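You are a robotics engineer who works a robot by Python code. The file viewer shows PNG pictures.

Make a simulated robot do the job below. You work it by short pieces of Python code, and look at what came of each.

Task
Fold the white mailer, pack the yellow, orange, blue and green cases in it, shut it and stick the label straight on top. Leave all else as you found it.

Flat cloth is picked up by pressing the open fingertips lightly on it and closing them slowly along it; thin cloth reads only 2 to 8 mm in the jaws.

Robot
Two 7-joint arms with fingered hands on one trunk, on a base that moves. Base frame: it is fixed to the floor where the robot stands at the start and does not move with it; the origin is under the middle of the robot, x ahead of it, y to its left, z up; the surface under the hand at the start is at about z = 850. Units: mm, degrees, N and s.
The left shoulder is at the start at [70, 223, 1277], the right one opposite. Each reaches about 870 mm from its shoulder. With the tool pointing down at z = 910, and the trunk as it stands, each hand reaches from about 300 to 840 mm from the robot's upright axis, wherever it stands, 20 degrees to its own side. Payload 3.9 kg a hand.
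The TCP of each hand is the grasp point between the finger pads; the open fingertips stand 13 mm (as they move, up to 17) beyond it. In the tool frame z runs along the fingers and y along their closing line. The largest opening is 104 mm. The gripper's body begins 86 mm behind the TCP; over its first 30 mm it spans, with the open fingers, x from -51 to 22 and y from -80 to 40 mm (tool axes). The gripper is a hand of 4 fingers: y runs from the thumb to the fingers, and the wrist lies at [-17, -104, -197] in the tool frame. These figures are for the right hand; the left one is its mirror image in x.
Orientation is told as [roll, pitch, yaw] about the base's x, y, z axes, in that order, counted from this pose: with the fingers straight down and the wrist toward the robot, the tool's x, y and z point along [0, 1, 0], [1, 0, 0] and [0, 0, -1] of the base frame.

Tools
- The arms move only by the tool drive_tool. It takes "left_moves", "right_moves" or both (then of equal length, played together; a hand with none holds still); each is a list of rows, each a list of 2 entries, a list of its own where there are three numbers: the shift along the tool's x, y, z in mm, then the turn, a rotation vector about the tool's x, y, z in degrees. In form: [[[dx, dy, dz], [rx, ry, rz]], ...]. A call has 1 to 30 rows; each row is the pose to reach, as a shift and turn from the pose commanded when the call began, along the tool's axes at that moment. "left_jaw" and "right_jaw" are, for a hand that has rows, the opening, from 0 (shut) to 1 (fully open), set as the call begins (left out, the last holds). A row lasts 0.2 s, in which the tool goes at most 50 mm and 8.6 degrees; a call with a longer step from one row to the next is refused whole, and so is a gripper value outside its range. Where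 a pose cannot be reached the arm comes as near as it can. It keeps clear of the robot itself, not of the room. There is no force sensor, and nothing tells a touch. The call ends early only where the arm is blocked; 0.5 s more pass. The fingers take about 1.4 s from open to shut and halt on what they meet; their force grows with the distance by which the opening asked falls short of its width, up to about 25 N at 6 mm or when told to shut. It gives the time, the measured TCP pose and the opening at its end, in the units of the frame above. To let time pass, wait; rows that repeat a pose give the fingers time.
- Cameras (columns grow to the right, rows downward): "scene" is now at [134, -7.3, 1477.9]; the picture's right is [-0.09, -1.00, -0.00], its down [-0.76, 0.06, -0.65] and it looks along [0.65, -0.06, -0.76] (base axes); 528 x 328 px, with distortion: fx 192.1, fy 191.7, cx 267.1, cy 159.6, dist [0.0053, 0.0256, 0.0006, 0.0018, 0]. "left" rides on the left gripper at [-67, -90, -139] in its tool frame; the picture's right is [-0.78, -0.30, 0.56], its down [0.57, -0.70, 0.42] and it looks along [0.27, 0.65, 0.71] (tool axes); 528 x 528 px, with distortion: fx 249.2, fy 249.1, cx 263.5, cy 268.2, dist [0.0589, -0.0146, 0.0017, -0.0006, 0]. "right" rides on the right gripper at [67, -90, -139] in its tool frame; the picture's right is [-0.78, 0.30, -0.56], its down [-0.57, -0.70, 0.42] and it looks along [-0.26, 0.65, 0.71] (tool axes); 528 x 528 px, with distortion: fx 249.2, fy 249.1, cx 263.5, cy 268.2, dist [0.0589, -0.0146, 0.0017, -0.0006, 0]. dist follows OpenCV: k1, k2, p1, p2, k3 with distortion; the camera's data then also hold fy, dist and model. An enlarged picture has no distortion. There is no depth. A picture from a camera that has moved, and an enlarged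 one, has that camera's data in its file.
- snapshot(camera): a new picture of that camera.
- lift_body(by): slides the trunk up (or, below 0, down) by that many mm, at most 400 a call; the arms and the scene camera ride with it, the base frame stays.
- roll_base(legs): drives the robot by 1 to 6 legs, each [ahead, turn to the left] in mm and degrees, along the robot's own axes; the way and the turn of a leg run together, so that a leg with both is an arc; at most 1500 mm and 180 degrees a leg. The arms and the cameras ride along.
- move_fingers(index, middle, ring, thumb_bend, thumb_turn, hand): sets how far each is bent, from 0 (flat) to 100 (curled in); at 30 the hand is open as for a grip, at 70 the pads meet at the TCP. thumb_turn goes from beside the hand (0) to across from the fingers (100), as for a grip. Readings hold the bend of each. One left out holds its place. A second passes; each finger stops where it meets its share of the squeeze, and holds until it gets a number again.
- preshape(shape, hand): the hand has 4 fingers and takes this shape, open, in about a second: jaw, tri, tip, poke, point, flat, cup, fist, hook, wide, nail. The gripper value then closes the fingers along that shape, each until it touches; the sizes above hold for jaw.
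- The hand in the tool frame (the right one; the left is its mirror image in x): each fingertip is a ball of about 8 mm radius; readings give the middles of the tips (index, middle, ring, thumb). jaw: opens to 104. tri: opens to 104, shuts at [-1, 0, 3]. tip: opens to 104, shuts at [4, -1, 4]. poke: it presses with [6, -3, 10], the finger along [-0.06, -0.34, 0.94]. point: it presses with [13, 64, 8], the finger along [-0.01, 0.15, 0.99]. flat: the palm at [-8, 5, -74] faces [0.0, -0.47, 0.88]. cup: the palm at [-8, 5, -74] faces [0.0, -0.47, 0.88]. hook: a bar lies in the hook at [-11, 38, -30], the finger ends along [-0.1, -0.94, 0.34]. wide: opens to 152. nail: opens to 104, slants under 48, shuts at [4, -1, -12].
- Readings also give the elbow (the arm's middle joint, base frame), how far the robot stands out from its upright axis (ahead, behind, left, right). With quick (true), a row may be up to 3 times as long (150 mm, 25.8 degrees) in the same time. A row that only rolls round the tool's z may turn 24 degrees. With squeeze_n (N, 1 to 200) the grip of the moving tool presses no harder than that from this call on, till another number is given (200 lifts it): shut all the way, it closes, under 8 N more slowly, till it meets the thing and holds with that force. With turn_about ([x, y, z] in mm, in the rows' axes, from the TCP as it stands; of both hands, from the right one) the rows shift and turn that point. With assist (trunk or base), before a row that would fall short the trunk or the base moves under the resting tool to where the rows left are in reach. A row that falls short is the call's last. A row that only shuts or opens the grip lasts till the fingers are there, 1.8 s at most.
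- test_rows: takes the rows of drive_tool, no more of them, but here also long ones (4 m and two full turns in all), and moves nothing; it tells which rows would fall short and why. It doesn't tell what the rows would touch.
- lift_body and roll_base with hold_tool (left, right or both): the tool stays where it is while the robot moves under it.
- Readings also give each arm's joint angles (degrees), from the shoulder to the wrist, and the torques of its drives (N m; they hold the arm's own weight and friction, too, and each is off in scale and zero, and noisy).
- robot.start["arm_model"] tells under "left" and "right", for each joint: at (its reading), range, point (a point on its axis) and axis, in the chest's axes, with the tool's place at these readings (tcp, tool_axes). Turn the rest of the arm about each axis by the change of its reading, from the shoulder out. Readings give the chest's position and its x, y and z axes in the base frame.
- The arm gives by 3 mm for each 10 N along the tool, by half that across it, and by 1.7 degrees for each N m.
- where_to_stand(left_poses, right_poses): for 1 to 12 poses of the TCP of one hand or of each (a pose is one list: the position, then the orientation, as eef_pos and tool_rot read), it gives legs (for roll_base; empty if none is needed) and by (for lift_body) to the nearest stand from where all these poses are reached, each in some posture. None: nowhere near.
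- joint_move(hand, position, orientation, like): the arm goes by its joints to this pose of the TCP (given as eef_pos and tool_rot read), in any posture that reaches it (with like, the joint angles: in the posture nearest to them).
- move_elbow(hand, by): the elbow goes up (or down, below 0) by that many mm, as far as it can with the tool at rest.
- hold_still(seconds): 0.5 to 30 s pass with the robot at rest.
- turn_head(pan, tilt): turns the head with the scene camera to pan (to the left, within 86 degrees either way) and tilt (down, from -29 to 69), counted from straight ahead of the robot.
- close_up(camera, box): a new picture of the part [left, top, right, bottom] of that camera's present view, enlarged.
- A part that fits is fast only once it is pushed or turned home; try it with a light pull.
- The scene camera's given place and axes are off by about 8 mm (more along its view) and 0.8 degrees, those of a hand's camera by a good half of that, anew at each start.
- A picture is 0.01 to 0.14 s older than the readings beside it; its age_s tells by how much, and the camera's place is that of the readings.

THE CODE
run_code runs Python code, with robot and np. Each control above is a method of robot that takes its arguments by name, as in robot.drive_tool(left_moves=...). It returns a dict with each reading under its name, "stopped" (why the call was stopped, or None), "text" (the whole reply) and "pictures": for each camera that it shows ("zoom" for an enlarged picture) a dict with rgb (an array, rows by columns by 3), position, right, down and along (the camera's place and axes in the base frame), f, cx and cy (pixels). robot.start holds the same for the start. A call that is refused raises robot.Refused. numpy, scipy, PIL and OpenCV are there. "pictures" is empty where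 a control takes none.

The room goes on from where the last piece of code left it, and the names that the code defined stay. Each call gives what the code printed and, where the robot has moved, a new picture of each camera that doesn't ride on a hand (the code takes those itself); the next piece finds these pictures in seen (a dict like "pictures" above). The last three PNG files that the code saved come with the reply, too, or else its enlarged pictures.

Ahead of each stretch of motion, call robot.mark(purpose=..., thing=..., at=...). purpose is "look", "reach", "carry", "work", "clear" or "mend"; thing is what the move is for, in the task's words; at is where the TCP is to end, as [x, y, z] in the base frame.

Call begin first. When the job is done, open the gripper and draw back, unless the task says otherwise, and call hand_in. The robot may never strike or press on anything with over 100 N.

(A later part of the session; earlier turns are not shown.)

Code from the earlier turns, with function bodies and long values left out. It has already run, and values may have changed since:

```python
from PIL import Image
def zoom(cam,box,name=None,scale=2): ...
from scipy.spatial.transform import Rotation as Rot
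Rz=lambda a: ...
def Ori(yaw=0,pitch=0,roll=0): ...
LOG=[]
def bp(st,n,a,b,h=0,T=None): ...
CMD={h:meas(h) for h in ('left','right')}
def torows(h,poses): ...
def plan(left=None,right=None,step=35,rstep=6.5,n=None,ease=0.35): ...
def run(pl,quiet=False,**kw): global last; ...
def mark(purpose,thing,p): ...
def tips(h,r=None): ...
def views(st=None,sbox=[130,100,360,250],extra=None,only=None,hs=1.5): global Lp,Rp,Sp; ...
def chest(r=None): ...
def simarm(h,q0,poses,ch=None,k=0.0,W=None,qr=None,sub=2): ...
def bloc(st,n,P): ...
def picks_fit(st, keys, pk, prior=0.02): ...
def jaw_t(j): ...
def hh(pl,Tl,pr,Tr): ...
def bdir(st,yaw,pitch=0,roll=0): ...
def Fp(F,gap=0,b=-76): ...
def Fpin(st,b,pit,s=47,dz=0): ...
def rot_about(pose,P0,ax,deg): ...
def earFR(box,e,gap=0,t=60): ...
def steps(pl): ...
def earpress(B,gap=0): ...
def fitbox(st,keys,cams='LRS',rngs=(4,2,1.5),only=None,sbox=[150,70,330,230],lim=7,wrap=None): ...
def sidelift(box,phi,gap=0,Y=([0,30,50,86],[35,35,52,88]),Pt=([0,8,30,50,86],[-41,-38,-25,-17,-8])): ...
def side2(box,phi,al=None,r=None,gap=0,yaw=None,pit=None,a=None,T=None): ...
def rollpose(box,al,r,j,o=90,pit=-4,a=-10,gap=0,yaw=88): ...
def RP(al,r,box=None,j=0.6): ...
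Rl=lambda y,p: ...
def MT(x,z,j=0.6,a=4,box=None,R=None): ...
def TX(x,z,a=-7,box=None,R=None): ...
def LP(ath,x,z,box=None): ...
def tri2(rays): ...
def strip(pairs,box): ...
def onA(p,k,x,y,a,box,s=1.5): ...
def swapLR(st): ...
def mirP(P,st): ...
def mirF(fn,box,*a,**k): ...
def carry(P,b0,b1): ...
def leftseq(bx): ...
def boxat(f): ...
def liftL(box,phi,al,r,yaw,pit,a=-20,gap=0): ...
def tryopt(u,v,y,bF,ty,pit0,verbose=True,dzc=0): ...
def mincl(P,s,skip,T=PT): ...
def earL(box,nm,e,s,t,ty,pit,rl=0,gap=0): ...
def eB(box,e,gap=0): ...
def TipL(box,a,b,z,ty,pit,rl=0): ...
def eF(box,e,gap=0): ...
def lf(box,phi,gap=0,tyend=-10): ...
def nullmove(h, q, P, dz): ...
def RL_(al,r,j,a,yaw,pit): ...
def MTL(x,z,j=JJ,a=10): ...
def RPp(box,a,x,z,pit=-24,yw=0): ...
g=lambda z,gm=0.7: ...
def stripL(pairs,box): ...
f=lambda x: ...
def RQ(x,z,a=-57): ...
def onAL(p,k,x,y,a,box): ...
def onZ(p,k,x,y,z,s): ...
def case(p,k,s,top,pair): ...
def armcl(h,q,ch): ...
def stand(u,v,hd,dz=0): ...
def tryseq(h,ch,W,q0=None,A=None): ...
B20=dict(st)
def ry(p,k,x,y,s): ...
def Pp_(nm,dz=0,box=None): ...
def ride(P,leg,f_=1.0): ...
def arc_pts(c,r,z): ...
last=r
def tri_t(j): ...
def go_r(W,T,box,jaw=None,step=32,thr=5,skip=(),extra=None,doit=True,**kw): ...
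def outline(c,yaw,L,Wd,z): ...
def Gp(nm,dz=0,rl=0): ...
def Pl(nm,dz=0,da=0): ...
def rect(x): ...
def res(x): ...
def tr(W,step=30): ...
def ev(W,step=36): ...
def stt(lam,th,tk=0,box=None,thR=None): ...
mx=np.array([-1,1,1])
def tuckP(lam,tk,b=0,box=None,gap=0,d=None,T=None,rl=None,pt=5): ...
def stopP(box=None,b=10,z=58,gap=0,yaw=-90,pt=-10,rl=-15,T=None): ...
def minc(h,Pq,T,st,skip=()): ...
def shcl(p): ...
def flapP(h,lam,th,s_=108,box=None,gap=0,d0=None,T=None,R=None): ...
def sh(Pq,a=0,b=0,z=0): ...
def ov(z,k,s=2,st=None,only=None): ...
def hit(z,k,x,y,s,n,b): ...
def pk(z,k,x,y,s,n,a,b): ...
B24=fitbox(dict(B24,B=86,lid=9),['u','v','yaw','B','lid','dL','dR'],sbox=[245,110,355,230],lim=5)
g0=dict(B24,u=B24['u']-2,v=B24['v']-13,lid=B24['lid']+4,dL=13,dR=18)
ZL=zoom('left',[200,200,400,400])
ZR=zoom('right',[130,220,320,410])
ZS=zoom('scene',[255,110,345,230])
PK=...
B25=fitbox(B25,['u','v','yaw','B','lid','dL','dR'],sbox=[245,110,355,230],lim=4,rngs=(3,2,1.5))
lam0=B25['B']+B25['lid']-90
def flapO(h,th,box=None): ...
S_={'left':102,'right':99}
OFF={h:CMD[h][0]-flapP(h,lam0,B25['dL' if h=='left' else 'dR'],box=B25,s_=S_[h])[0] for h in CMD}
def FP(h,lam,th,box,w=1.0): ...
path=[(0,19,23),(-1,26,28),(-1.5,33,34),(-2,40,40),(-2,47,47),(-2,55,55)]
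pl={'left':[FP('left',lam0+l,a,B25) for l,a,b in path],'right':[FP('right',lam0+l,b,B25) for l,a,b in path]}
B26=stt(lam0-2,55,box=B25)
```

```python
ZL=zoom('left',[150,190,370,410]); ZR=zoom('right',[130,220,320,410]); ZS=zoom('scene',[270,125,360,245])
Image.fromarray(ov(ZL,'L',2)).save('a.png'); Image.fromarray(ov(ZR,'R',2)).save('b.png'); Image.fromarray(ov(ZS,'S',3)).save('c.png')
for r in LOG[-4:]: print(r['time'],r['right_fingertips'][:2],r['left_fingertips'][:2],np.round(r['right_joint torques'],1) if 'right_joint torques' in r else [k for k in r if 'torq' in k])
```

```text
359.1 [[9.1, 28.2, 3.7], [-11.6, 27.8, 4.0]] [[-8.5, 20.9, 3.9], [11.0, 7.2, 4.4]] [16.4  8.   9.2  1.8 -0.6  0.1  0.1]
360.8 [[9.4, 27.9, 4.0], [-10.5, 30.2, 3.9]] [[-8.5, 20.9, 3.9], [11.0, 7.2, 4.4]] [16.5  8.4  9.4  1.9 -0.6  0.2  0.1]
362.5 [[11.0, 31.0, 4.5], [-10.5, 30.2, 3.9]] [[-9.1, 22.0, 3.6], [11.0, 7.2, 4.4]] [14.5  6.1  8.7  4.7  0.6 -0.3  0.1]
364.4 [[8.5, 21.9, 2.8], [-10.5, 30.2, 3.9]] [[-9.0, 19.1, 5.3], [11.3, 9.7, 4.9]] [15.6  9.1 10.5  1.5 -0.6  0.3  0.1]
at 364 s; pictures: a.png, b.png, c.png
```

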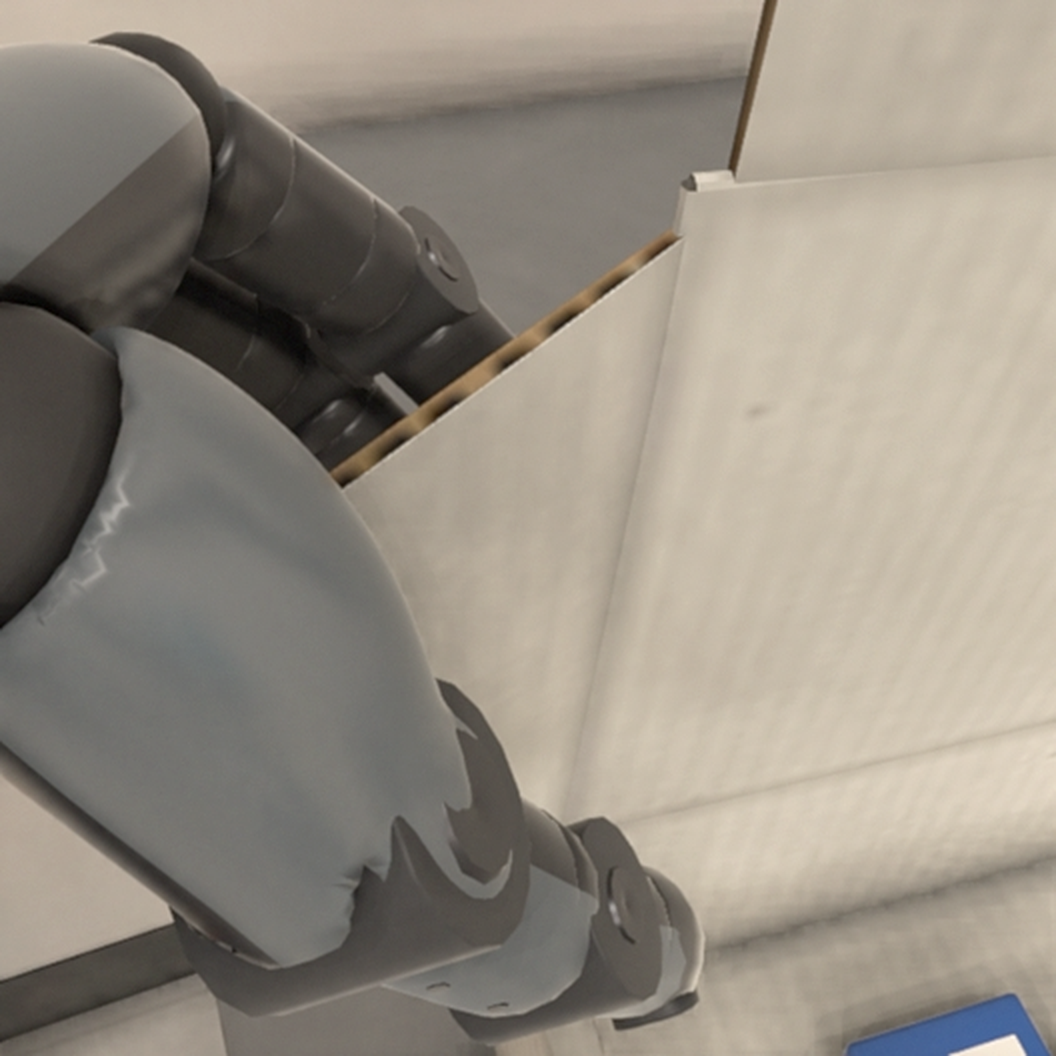

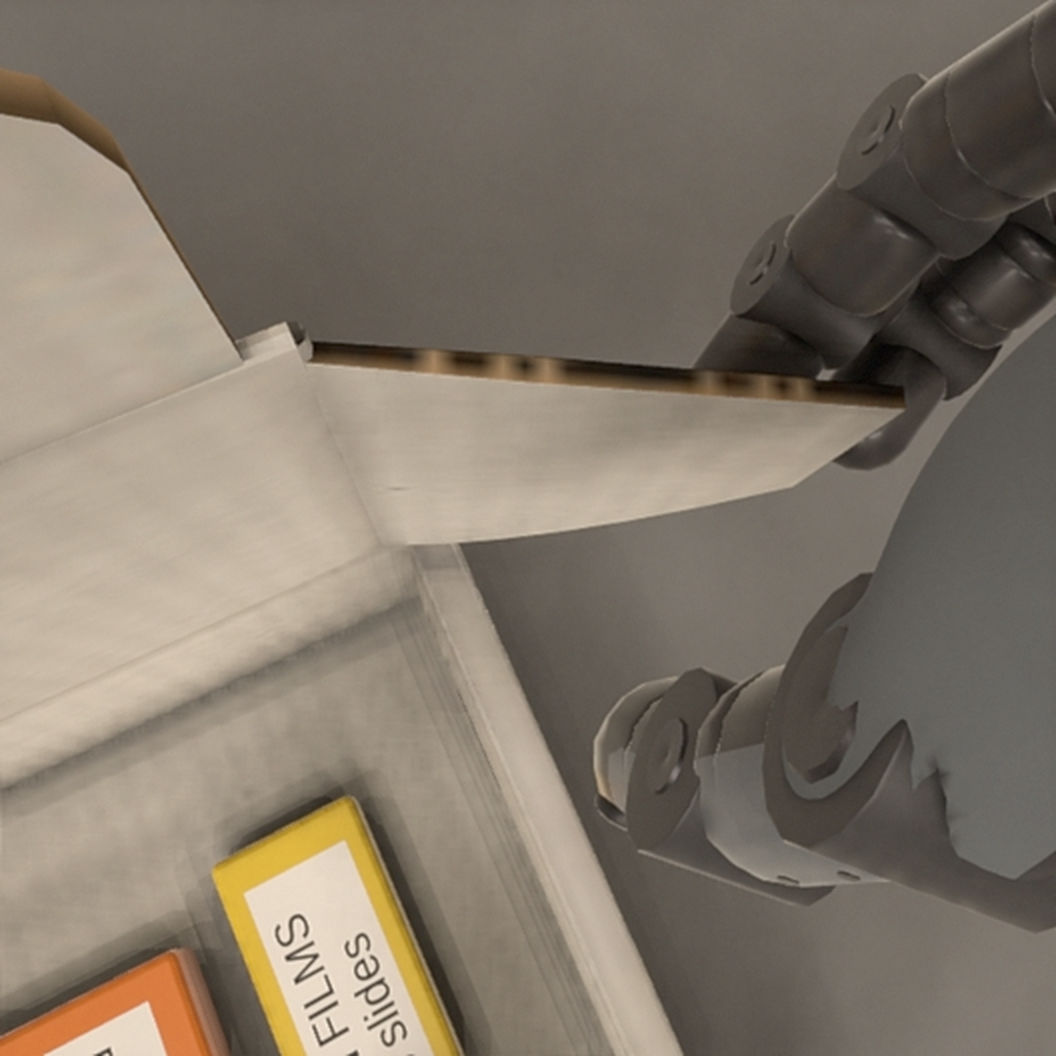

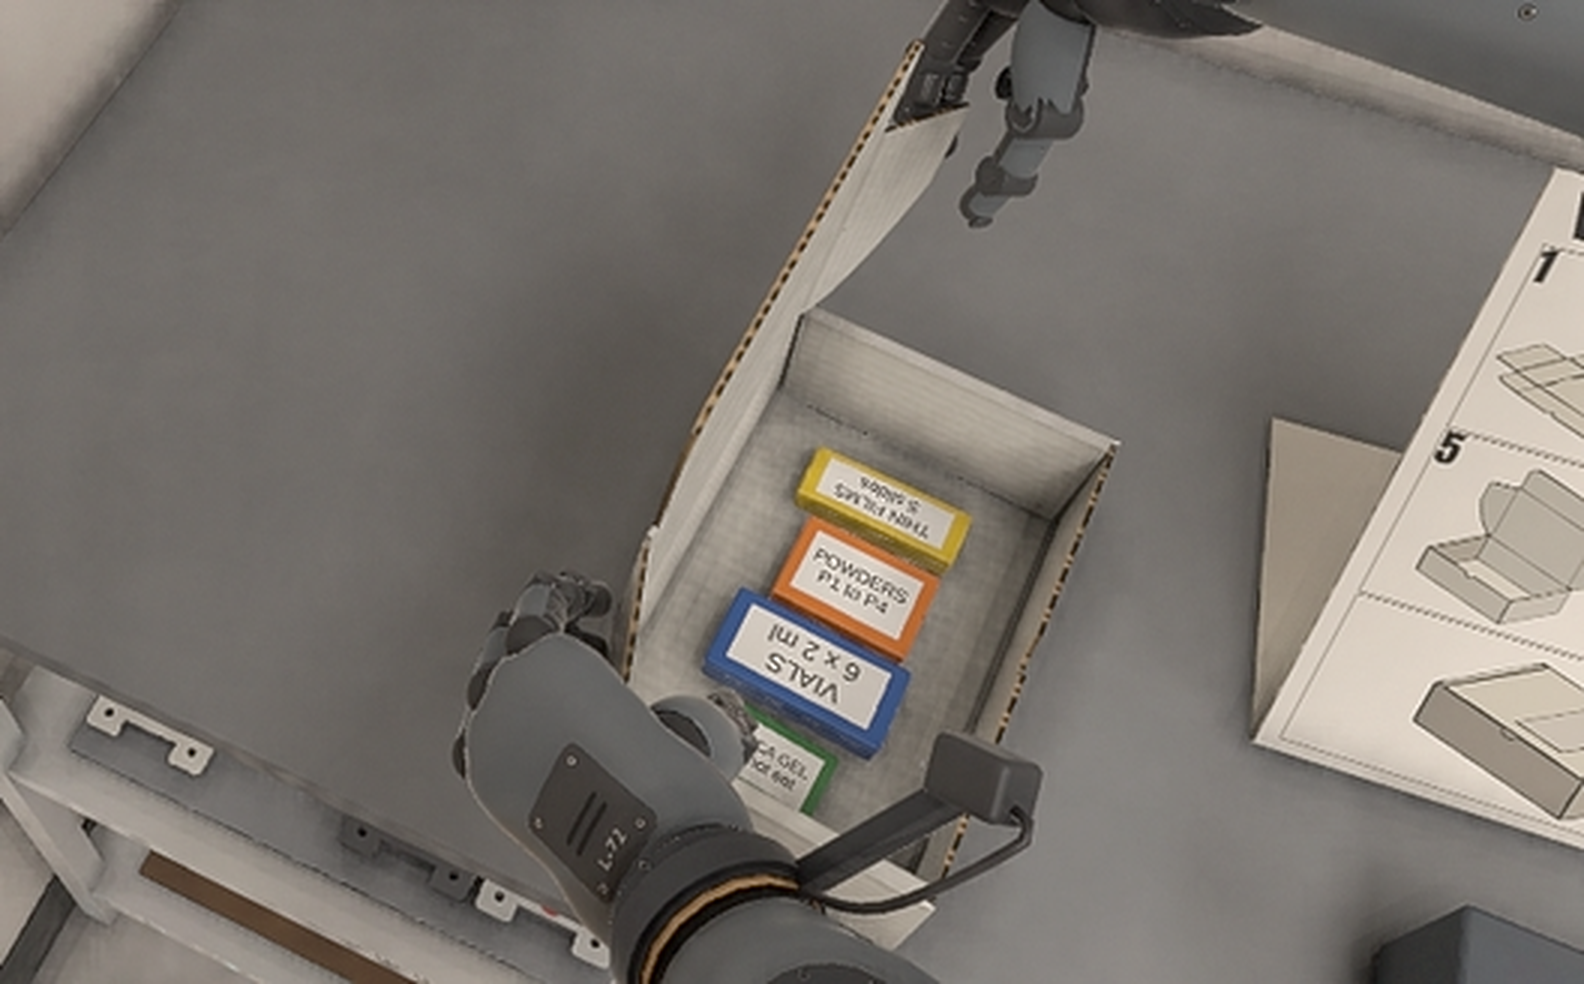

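```python
PK=[pk(ZS,'S',1119,441,3,'oR',-81.8,-198.5),pk(ZS,'S',655,530,3,'lid',310,113),pk(ZS,'S',968,106,3,'dR',282.2,-177.9),pk(ZS,'S',808,310,3,'oR',81.8,-198.5),pk(ZS,'S',895,948,3,'oL',-81.8,123.3),
    pk(ZR,'R',905,395,2,'dR',282.2,-177.9),pk(ZR,'R',297,332,2,'lid',310,-113),pk(ZR,'R',792,485,2,'dR',222.3,-177.9),
    pk(ZL,'L',690,183,2,'lid',310,113),pk(ZL,'L',675,235,2,'dL',304,113),pk(ZS,'S',625,690,3,'dL',282.2,177.9)]
B26=picks_fit(dict(B25,u=755,v=-50,dL=8,dR=27),['u','v','yaw','B','lid','dL','dR'],PK)
B26=fitbox(B26,['u','v','yaw','B','lid','dL','dR'],sbox=[255,125,365,245],lim=4,rngs=(3,2,1.5))
Image.fromarray(np.hstack([ov(ZL,'L',1.5,B26),ov(ZR,'R',1.5,B26)])).save('a.png'); Image.fromarray(ov(ZS,'S',2,B26)).save('b.png')
print('L',bloc(B26,'dL',tips('left')).round(1).tolist()); print('R',bloc(B26,'dR',tips('right')).round(1).tolist())
print([ (bp(B26,'base',x,y)[:2]).round().tolist() for x in (-82,82) for y in (-124,124)])
```

```text
{'u': 750.3, 'v': -52.0, 'yaw': 84.2, 'B': 87.4, 'lid': 6.6, 'dL': 16.8, 'dR': 24.6} [ 2.9  3.9  1.2  4.2  0.8  0.6  0.7  0.9  0.5  1.8 17.7]
{'u': 750.1, 'v': -52.0, 'yaw': 84.4, 'B': 89.9, 'lid': 3.5, 'dL': 20.8, 'dR': 23.8} [12, 20, 27] 0.08
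L [[248.0, 112.0, -13.9], [234.7, 129.3, -10.7], [225.6, 146.5, -15.5], [238.4, 144.9, 40.3]]
R [[250.1, -166.5, -9.4], [241.1, -184.6, -6.6], [300.6, -207.9, 24.3], [264.6, -152.6, 37.2]]
[[867.0, -147.0], [617.0, -123.0], [883.0, 18.0], [633.0, 43.0]]
at 364 s; pictures: a.png, b.png
```

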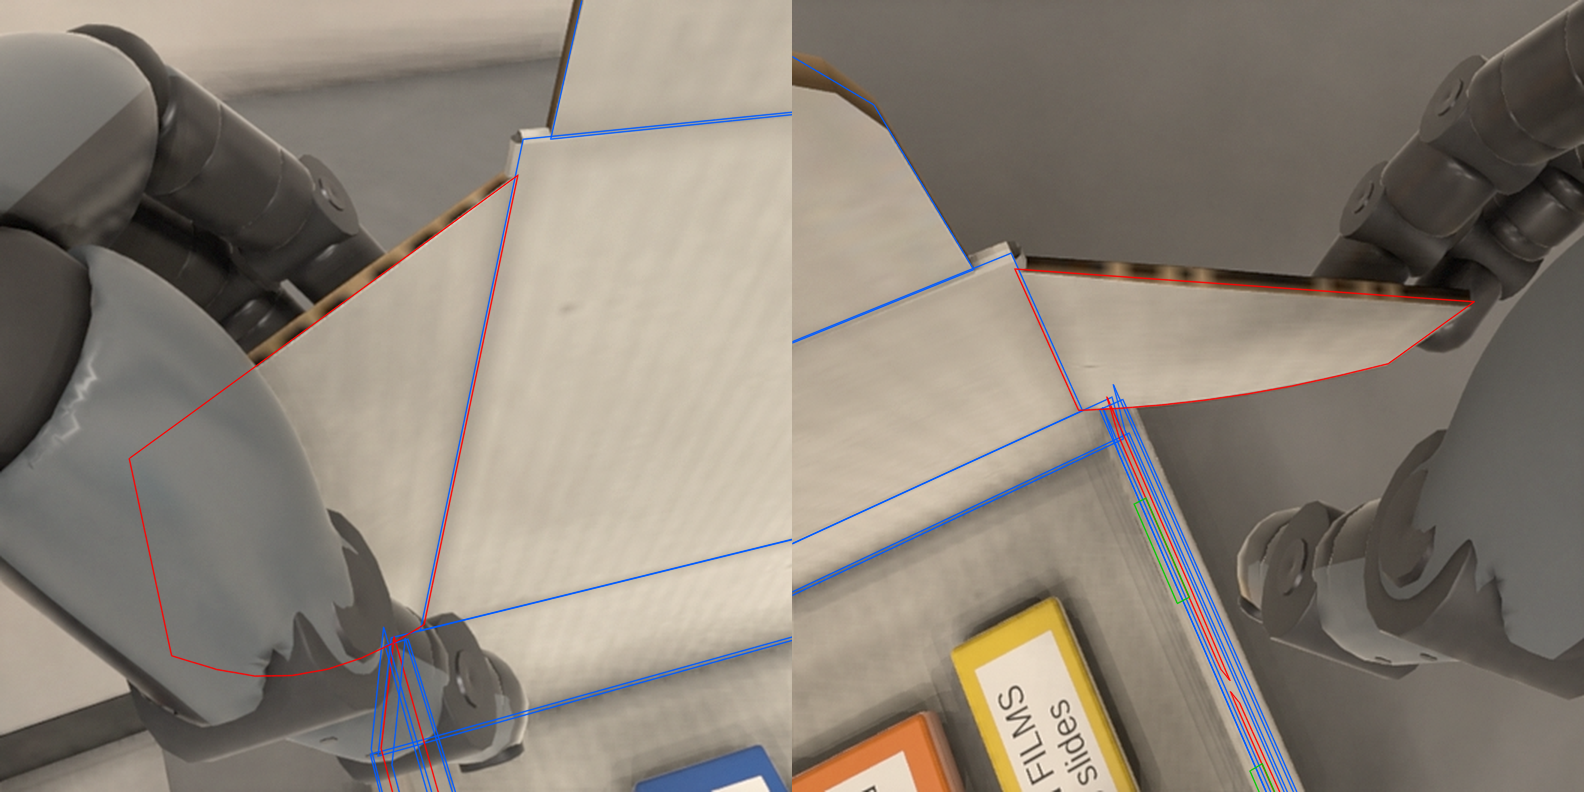

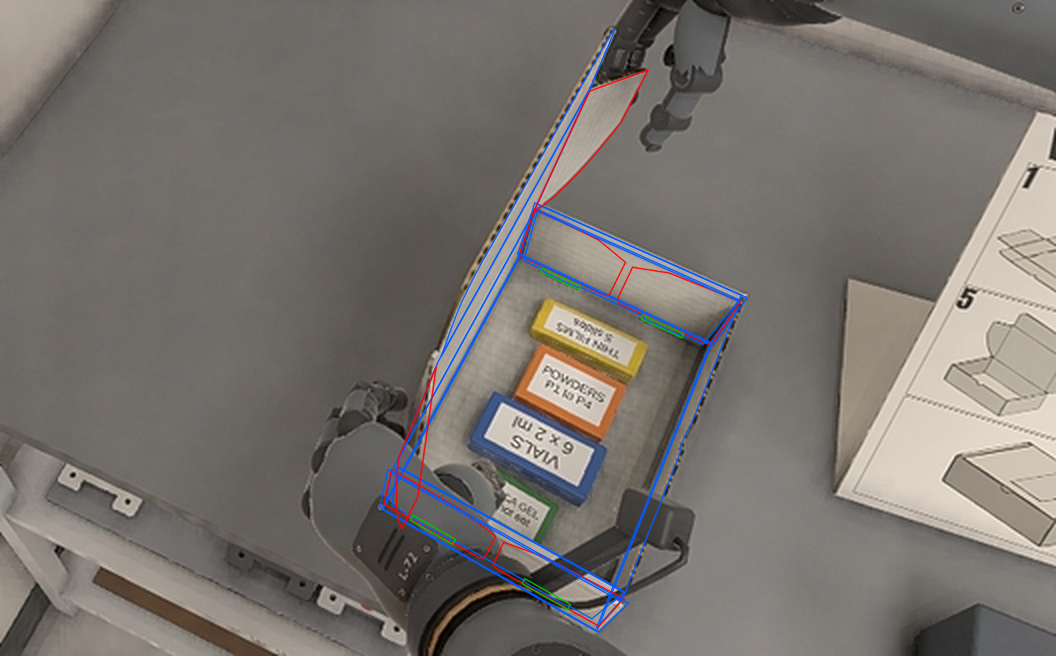

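```python
B26.update(B=88.5,lid=5.0)
def PinP(h,st,rel,s_=108,hc=48,pt=None,rl=None):
    sg=1 if h=='right' else -1; pn='dR' if sg>0 else 'dL'; k=st['scale']
    c=bp(st,pn,153.5+s_/k,-sg*(112.5+hc/k),0); yaw=st['yaw']-sg*(st[pn]+rel)   # rel>0: lead
    R=Ori(yaw,pt,rl); return (c-R@[0,0,3],R)
def stT(t):
    f=min(1,t/0.8); s=dict(B26); s.update(u=B26['u']+(785-B26['u'])*f**0.8,v=B26['v']+(25-B26['v'])*f,yaw=B26['yaw']+(28-B26['yaw'])*f,dL=20+80*t,dR=24+76*t); return s
def both(t):
    s=stT(t); yl=90+18*min(1,t/0.6); relL=yl-(s['yaw']+s['dL']); relR=18-36*t
    return PinP('left',s,relL,pt=-5,rl=-40),PinP('right',s,relR,hc=46,pt=14-10*t,rl=22+14*t),s,relL
TLp=jaw_t(0.03); TRp=tri_t(0.03)
L_=[];R_=[]
for t in np.linspace(0,1,11):
    Lq,Rq,s,relL=both(t); L_.append(Lq); R_.append(Rq)
    print(round(t,1),round(relL),Lq[0].round(),Rq[0].round(),minc('left',Lq,TLp,s,('idx3','mid3','rng3','th3')),minc('right',Rq,TRp,s,('idx3','mid3','th3')),round(shcl(Rq[0]+Rq[1]@[-17,-104,-197])),hh(Lq,TLp,Rq,TRp))
for h,ps in (('left',L_),('right',R_)):
    print(robot.test_rows(**{h+'_moves':torows(h,ps)})['text'].split('\n')[0][:300])
    o=simarm(h,last[h+'_joint angles'],ps,k=0.01,sub=3); print([(x[0].round().astype(int).tolist(),x[1].round().astype(int).tolist(),round(x[2])) for x in o[::5]],min(armcl(h,x[0],chest())[0] for x in o))
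```

```text
0.0 -14 [ 596.   22. 1037.] [ 912.  -11. 1038.] (np.float64(2.7), 'dL:idx2') (np.float64(5.1), 'dR:th2') 110 cam-cam:274
0.1 -12 [ 614.   43. 1037.] [ 918.  -26. 1037.] (np.float64(2.7), 'dL:idx2') (np.float64(5.6), 'dR:th2') 93 cam-cam:247
0.2 -10 [ 632.   63. 1037.] [ 919.  -40. 1037.] (np.float64(2.6), 'dL:idx2') (np.float64(6.1), 'dR:th2') 84 cam-cam:218
0.3 -8 [ 651.   81. 1036.] [ 915.  -52. 1037.] (np.float64(2.5), 'dL:idx2') (np.float64(6.1), 'dR:idx2') 87 cam-cam:185
0.4 -6 [ 671.   97. 1036.] [ 908.  -61. 1036.] (np.float64(2.4), 'dL:idx2') (np.float64(5.9), 'dR:idx2') 101 cam-cam:152
0.5 -4 [ 691.  111. 1036.] [ 899.  -67. 1036.] (np.float64(2.2), 'dL:idx2') (np.float64(5.6), 'dR:idx2') 123 cam-wr6:114
0.6 -2 [ 712.  124. 1036.] [ 889.  -69. 1036.] (np.float64(2.0), 'dL:idx2') (np.float64(5.2), 'dR:idx2') 152 cam-wr6:79
0.7 -3 [ 732.  134. 1035.] [ 877.  -69. 1036.] (np.float64(1.9), 'dL:idx2') (np.float64(4.8), 'dR:idx2') 183 wr6-wr6:34
0.8 -4 [ 753.  142. 1035.] [ 866.  -66. 1036.] (np.float64(1.8), 'dL:idx2') (np.float64(4.4), 'dR:idx2') 214 wr6-wr6:-12
0.9 -12 [ 756.  136. 1035.] [ 863.  -60. 1036.] (np.float64(1.8), 'dL:idx2') (np.float64(4.0), 'dR:idx2') 228 wr6-wr6:-36
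1.0 -20 [ 760.  131. 1035.] [ 861.  -54. 1036.] (np.float64(1.5), 'dL:idx2') (np.float64(3.6), 'dR:idx2') 242 wr6-wr6:-60
every row is in reach
[([-22, -3, -72, 98, -77, -91, 138], [173, 95, 1130], 0), ([-9, -16, -53, 85, -72, -92, 139], [266, 79, 1129], 0), ([6, -23, -42, 70, -69, -91, 142], [337, 80, 1145], 0)] 279.0
every row is in reach
[([46, 66, -60, 92, 89, -48, 21], [690, -354, 1337], 0), ([16, 75, -48, 116, 25, -45, 115], [613, -435, 1316], 0), ([11, 51, -49, 118, -6, -89, 152], [585, -381, 1210], 0)] 85.0
at 364 s; pictures: scene
```

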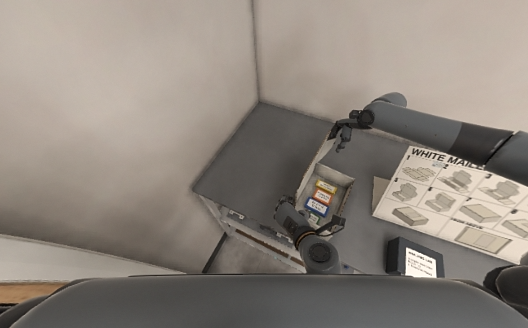

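```python
def stT(t):
    s=dict(B26); s.update(u=B26['u']+(785-B26['u'])*t**0.8,v=B26['v']+(25-B26['v'])*t,yaw=B26['yaw']+(35-B26['yaw'])*t,dL=20+52*t,dR=24+48*t); return s
def both(t):
    s=stT(t); yl=92+1*t; relL=yl-(s['yaw']+s['dL']); relR=12-26*t
    return PinP('left',s,relL,hc=52,pt=-3+5*t,rl=-40+2*t),PinP('right',s,relR,hc=51,pt=12-10*t,rl=22+16*t),s,relL
L_=[];R_=[]
for t in np.linspace(0,1,6):
    Lq,Rq,s,relL=both(t); L_.append(Lq); R_.append(Rq)
    print(round(t,1),round(relL),Lq[0].round(),Rq[0].round(),minc('left',Lq,TLp,s,('idx3','mid3','rng3','th3'))[0],minc('right',Rq,TRp,s,('idx3','mid3','th3'))[0],round(shcl(Rq[0]+Rq[1]@[-17,-104,-197])),hh(Lq,TLp,Rq,TRp))
B27=stT(1); JO=0.35
def OutP(h,box,lam,th,rel,hc,s_=108,T=None):
    st=stt(lam,th,box=box); k=st['scale']; sg=1 if h=='right' else -1
    T=(tri_t(JO) if sg>0 else jaw_t(JO)) if T is None else T; R=bdir(st,-sg*rel,2,sg*38); off=T[0]*(1 if sg>0 else mx)
    c=bp(st,'dR' if sg>0 else 'dL',153.5+s_/k,-sg*(112.5+hc/k),-8.5/k); return (c-R@off,R)
for lam,th,rel,hc in [(3,72,58,46),(4,80,40,42),(6,90,25,40),(8,100,18,38),(30,100,18,38),(50,100,18,38)]:
    Lq=OutP('left',B27,lam,th,rel,hc); Rq=OutP('right',B27,lam,th,rel,hc); s=stt(lam,th,box=B27); L_.append(Lq); R_.append(Rq)
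    print(lam,th,Lq[0].round(),Rq[0].round(),minc('left',Lq,jaw_t(JO),s,('idx3',)),minc('right',Rq,tri_t(JO),s,('idx3',)),round(shcl(Rq[0]+Rq[1]@[-17,-104,-197])),hh(Lq,jaw_t(JO),Rq,tri_t(JO)))
for h,ps in (('left',L_),('right',R_)):
    print(robot.test_rows(**{h+'_moves':torows(h,ps)})['text'].split('\n')[0][:300])
    o=simarm(h,last[h+'_joint angles'],ps,k=0.01,sub=3); print([(x[0].round().astype(int).tolist(),x[1].round().astype(int).tolist(),round(x[2])) for x in (o[0],o[5],o[9],o[-1])],min(armcl(h,x[0],chest())[0] for x in o))
```

```text
0.0 -12 [ 592.   21. 1037.] [ 916.  -13. 1037.] 3.3 5.7 105 cam-cam:275
0.2 -13 [ 618.   53. 1037.] [ 924.  -33. 1037.] 3.4 6.1 76 cam-cam:245
0.4 -13 [ 645.   82. 1036.] [ 921.  -50. 1036.] 3.6 5.5 65 cam-cam:211
0.6 -13 [ 673.  107. 1036.] [ 912.  -62. 1036.] 3.7 5.0 79 cam-cam:175
0.8 -14 [ 702.  129. 1036.] [ 898.  -67. 1036.] 3.7 4.4 115 cam-cam:136
1.0 -14 [ 731.  146. 1035.] [ 881.  -66. 1035.] 3.8 3.8 161 cam-cam:99
3 72 [ 729.  130. 1033.] [ 864.  -64. 1033.] (np.float64(2.3), 'dL:mid3') (np.float64(2.3), 'dR:mid3') 174 cam-cam:75
4 80 [ 724.  128. 1032.] [ 861.  -67. 1032.] (np.float64(8.1), 'dL:idx2') (np.float64(8.1), 'dR:idx2') 134 cam-cam:132
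6 90 [ 720.  125. 1030.] [ 857.  -70. 1030.] (np.float64(7.6), 'dL:idx2') (np.float64(7.6), 'dR:idx2') 101 cam-cam:184
8 100 [ 720.  121. 1028.] [ 853.  -69. 1028.] (np.float64(6.0), 'dL:idx2') (np.float64(6.0), 'dR:idx2') 86 th3-th3:196
30 100 [ 692.  101. 1001.] [ 825.  -88. 1001.] (np.float64(5.4), 'dL:idx2') (np.float64(5.4), 'dR:idx2') 97 th3-th3:196
50 100 [676.  90. 967.] [ 808. -100.  967.] (np.float64(5.1), 'dL:idx2') (np.float64(5.1), 'dR:idx2') 95 th3-th3:196
every row is in reach
[([-23, -4, -72, 98, -76, -92, 140], [171, 89, 1132], 0), ([-5, -12, -46, 93, -58, -81, 125], [272, 108, 1121], 0), ([-6, 8, -47, 111, -28, -60, 93], [221, 190, 1111], 0), ([-15, 9, -51, 106, -39, -50, 102], [175, 175, 1117], 0)] 358.0
every row is in reach
[([46, 65, -59, 89, 94, -49, 10], [691, -350, 1334], 0), ([-3, 59, -34, 117, -3, -51, 126], [544, -435, 1237], 0), ([13, 84, -54, 112, 24, -7, 98], [599, -456, 1351], 0), ([-6, 75, -43, 109, 15, -4, 95], [551, -470, 1305], 0)] 65.0
at 364 s; pictures: scene
```

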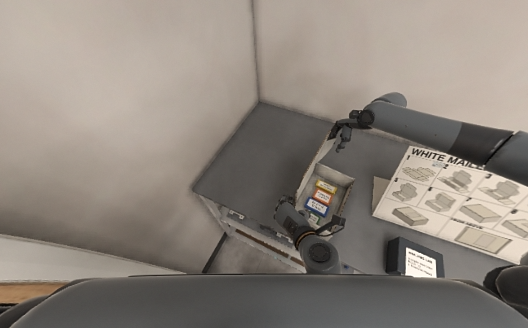

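```python
Lq,Rq,_,_=both(0)
mark('mend','white mailer (dust flaps)',Rq[0])
Lq=(Lq[0]+[-0.7,1.0,0.3],Lq[1]); Rq=(Rq[0]+[1.5,0.3,1.0],Rq[1])
pl=plan(left=[Lq],right=[Rq],step=14,rstep=5); run(pl,quiet=True)
print('L',bloc(B26,'dL',tips('left')).round(1).tolist()); print('R',bloc(B26,'dR',tips('right')).round(1).tolist())
views(B26,sbox=[250,100,380,240])
```

```text
dev left [-0.4 -0.7  0.2] [ 0.2 -0.2 -0. ]
 dev right [-0.5  0.7 -1.4] [-0.   0.1  0.1]
L [[266.2, 152.8, -19.6], [252.8, 170.3, -10.4], [243.7, 187.8, -14.9], [257.6, 179.6, 40.0]]
R [[254.3, -160.6, -29.5], [247.1, -178.6, -25.4], [303.5, -209.4, 4.8], [266.5, -157.3, 25.8]]
at 366 s; pictures: scene, a.png, b.png
```

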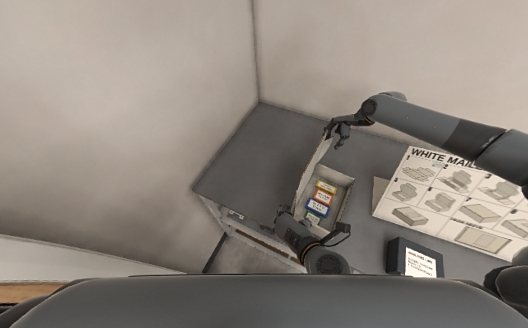

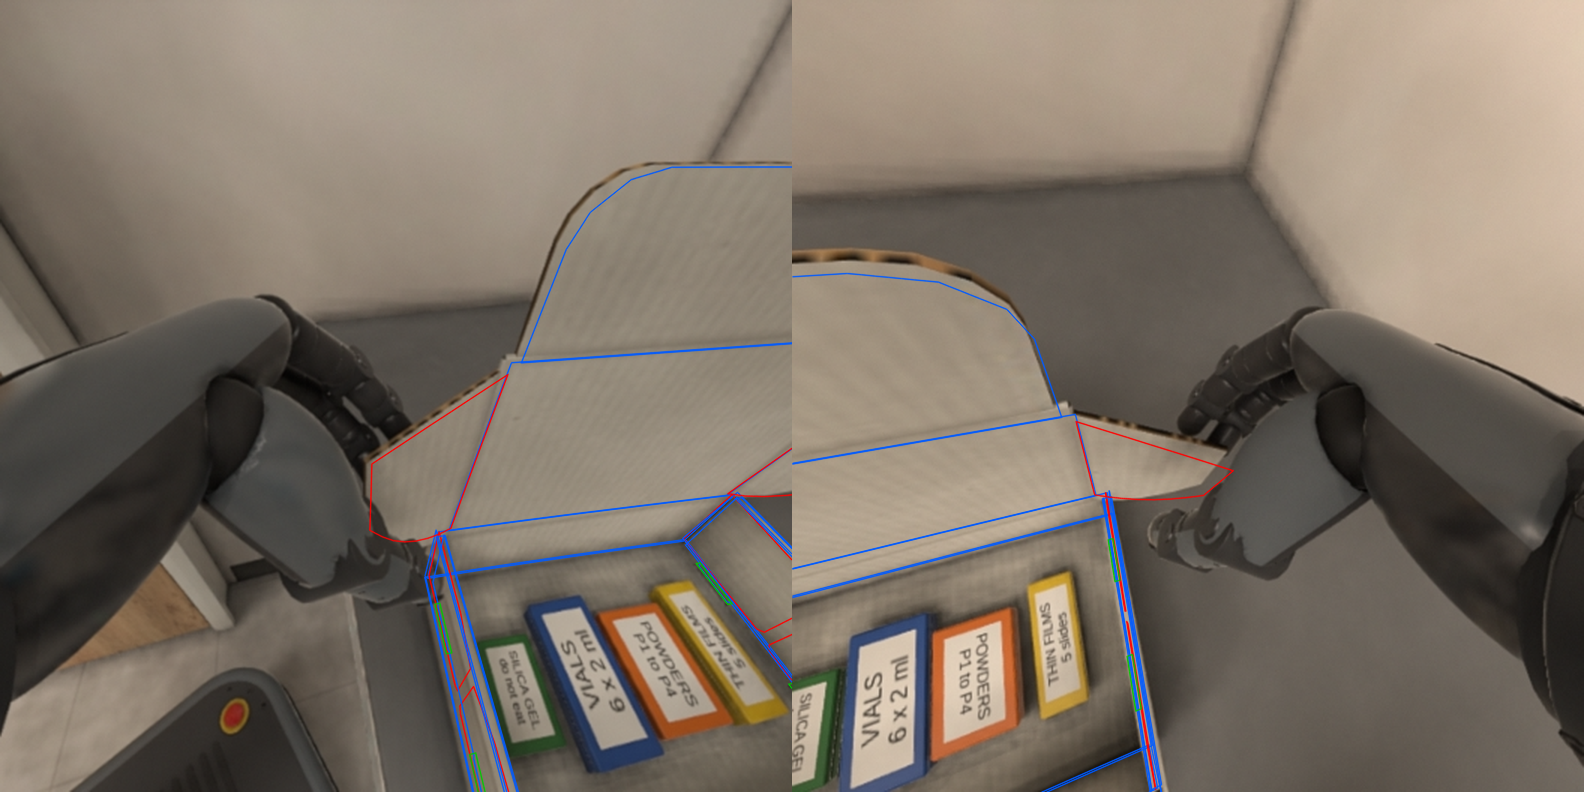

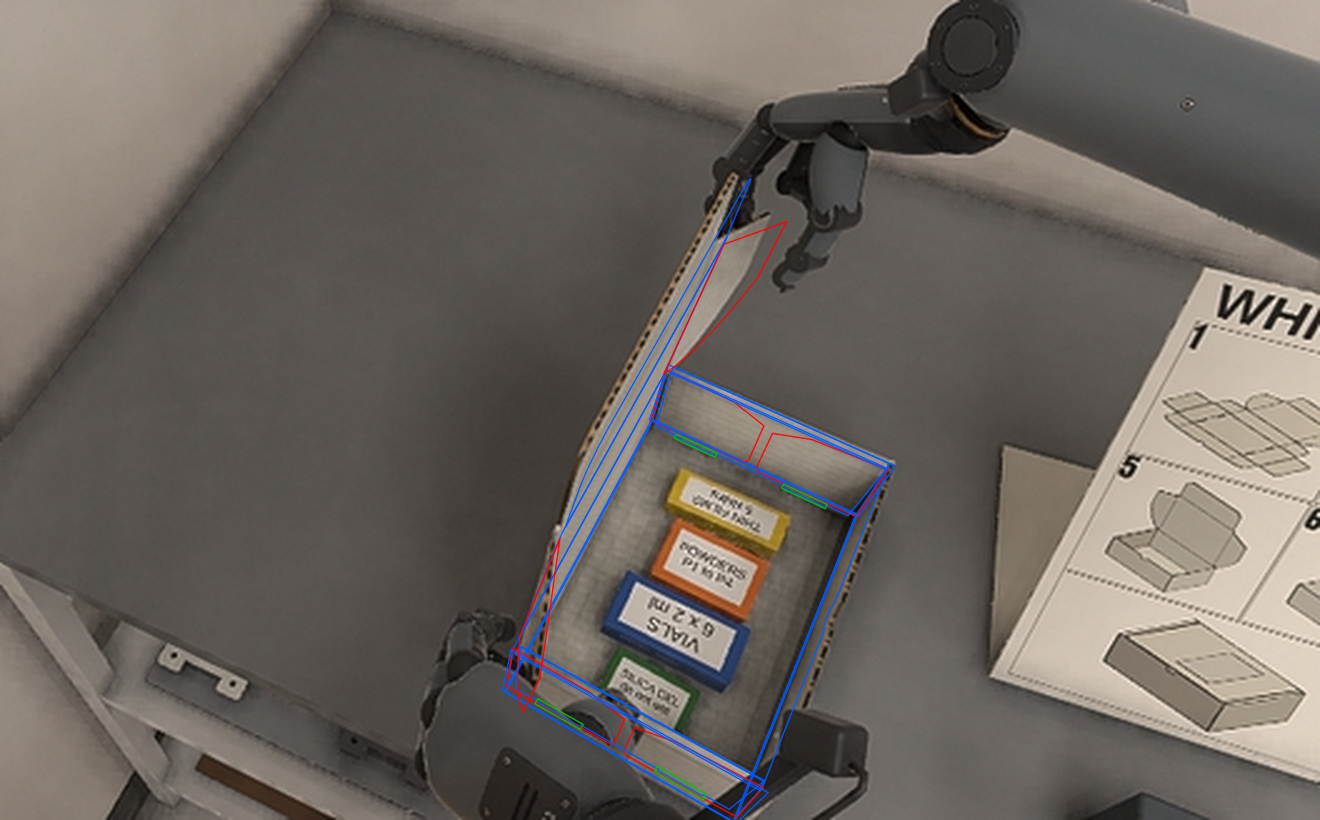

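```python
run({'left':[CMD['left']],'right':[CMD['right']]},left_jaw=0.0,right_jaw=0.0,squeeze_n=15)
print(last['left_fingertips'],last['right_fingertips'])
B27=fitbox(dict(B26,dR=22,dL=17),['u','v','yaw','B','lid','dL','dR'],sbox=[255,125,365,245],lim=6)
print('L',bloc(B27,'dL',tips('left')).round(1).tolist()); print('R',bloc(B27,'dR',tips('right')).round(1).tolist())
views(B27,sbox=[250,100,380,240])
```

```text
t=368.2 stopped=None
 left: p=[ 590.9   21.6 1037.6] rpy=[-40.2  -3.2  92. ] w=0.5 jaw bend=[70.0, 71.0, 72.0, 69.0, 100.0] q=[-17  -1 -75  98 -71 -97 142] el=[ 189.  114. 1121.]
 right: p=[ 917.3  -11.7 1037. ] rpy=[22.1 12.  48.6] w=4.7 tri bend=[70.0, 66.0, 98.0, 71.0, 100.0] q=[ 46  65 -59  89  94 -49  10] el=[ 693. -348. 1336.]
 base=[273.1 -52.6] hd=25.5 chest z=1399.9
 dev left [-0.4 -0.6  0.1] [ 0.2 -0.2 -0. ]
 dev right [-0.4  1.1 -1.4] [0.1 0.1 0.1]
[[-7.0, 7.0, 3.3], [11.0, 4.6, 3.6], [30.3, 1.6, -0.4], [-0.4, -9.1, 0.8]] [[7.5, 6.9, 4.2], [-11.2, 14.2, 2.2], [-29.4, -6.7, -58.5], [-1.0, -6.3, 2.1]]
{'u': 749.1, 'v': -56.8, 'yaw': 85.9, 'B': 86.5, 'lid': 6.5, 'dL': 15.1, 'dR': 23.8} [16, 7, 18] 0.11
L [[264.3, 154.7, -6.7], [252.7, 168.3, -6.5], [243.5, 185.7, -6.3], [262.0, 163.6, 7.9]]
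R [[259.3, -160.5, -8.3], [253.1, -179.4, -9.7], [306.7, -214.1, 6.7], [261.6, -165.8, 6.2]]
at 368 s; pictures: scene, a.png, b.png
```

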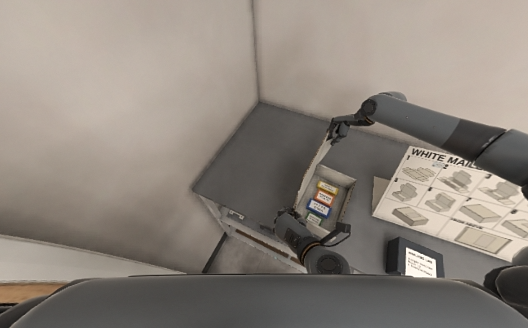

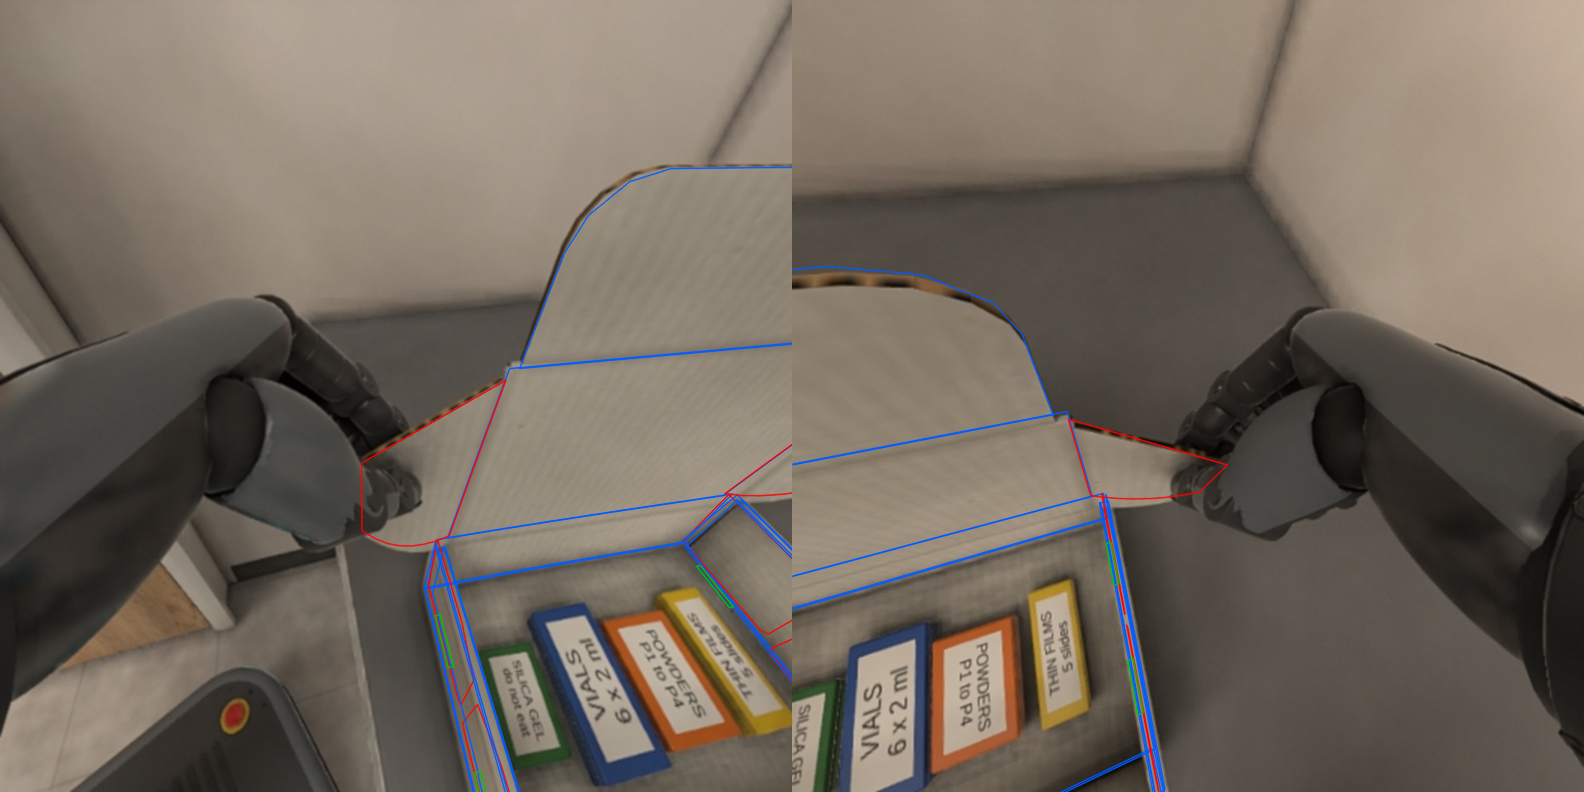

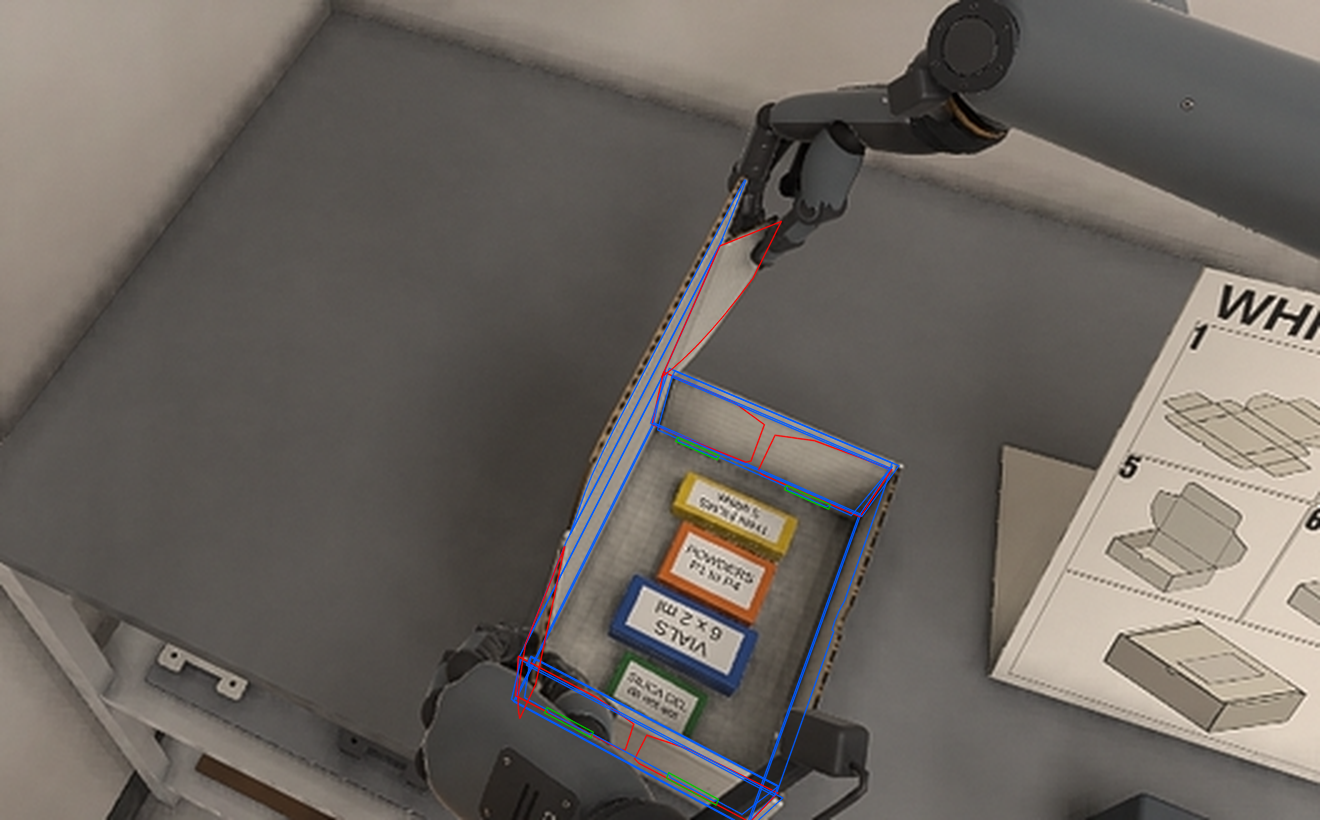

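```python
LOC={h:bloc(B27,pn,CMD[h][0]+CMD[h][1]@[0,0,3])[0] for h,pn in (('left','dL'),('right','dR'))}; print(LOC)
def stT(t):
    s=dict(B27); f=t**0.8; k=t**1.15
    s.update(u=B27['u']+(785-B27['u'])*t**0.7,v=B27['v']+(25-B27['v'])*t,yaw=B27['yaw']+(35-B27['yaw'])*f,dL=15.1+57*k,dR=23.8+48*k); return s
def both(t):
    s=stT(t); out=[]; ub_=Rz(s['yaw'])@[0,1,0]; bias=3*min(1,t/0.25)
    yl=np.interp(t,[0,0.25,0.6,1],[92,100,100,94]); yr=s['yaw']-s['dR']-np.interp(t,[0,0.3,1],[13.6,5,-13])
    for h,pn,R,sg in (('left','dL',Ori(yl,-3.2+5*t,-40+2*t),-1),('right','dR',Ori(yr,12-4*t,22+8*t),1)):
        c=bp(s,pn,*LOC[h]); out.append((c-R@[0,0,3]+sg*bias*ub_+[0,0,1.5*min(1,t/0.1)],R))
    return out
ts=np.linspace(0,1,21)[1:]; ts=0.7*ts+0.3*(3*ts**2-2*ts**3); ts[0]*=0.6
PP=[both(t) for t in ts]; pl={'left':[p[0] for p in PP],'right':[p[1] for p in PP]}
for h in pl:
    Q=[CMD[h]]+pl[h]; print(h,max(np.linalg.norm(Q[i+1][0]-Q[i][0]) for i in range(20)).round(1),max(np.degrees(Rot.from_matrix(Q[i+1][1]@Q[i][1].T).magnitude()) for i in range(20)).round(1))
t=robot.test_rows(left_moves=torows('left',pl['left']),right_moves=torows('right',pl['right']))['text']; print(t[:200]); print(hh(PP[-1][0],TLp,PP[-1][1],TRp))
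if t.startswith('every'):
    mark('work','white mailer (dust flaps)',pl['right'][-1][0])
    run({h:ps[:10] for h,ps in pl.items()}); print(last['left_fingertips'],last['right_fingertips'])
    views(stT(ts[9]),sbox=[230,90,370,240])
```

```text
{'left': array([259.95182191, 160.68743082,  -1.23129061]), 'right': array([ 261.05515803, -166.81716183,    0.93530688])}
left 17.4 1.8
right 10.2 4.7
every row is in reach
left fingertips at the last pose, as now bent (base frame): [[758.0, -76.0, 1039.0], [743.0, -75.0, 1028.0], [726.0, -75.0, 1019.0], [748.0, -90.0, 1036.0]]
right fingertips at t
cam-cam:97
t=370.7 stopped=None
 left: p=[ 670.4  104.5 1039.6] rpy=[-38.7  -1.  100.3] w=0.5 jaw bend=[71.0, 71.0, 72.0, 69.0, 100.0] q=[   0   -2  -63   96  -54 -102  141] el=[ 269.  153. 1114.]
 right: p=[ 918.2  -66.5 1038.6] rpy=[25.6  9.7 11.4] w=4.1 tri bend=[69.0, 69.0, 100.0, 72.0, 100.0] q=[ 32  80 -59 108  57 -32  74] el=[ 647. -418. 1354.]
 base=[273.1 -52.6] hd=25.5 chest z=1399.5
 dev left [-1.7 -1.3  1.6] [0.2 0.3 0.3]
 dev right [ 0.6 -0.9 -0.4] [-0.3 -0.4  0.1]
[[-7.0, 7.0, 3.3], [11.5, 4.9, 4.1], [28.9, 0.3, -0.5], [0.3, -7.3, 2.0]] [[7.4, 7.8, 4.2], [-11.3, 12.0, 2.2], [-29.6, -4.0, -64.5], [-0.3, -4.6, 1.6]]
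at 371 s; pictures: scene, a.png, b.png
```

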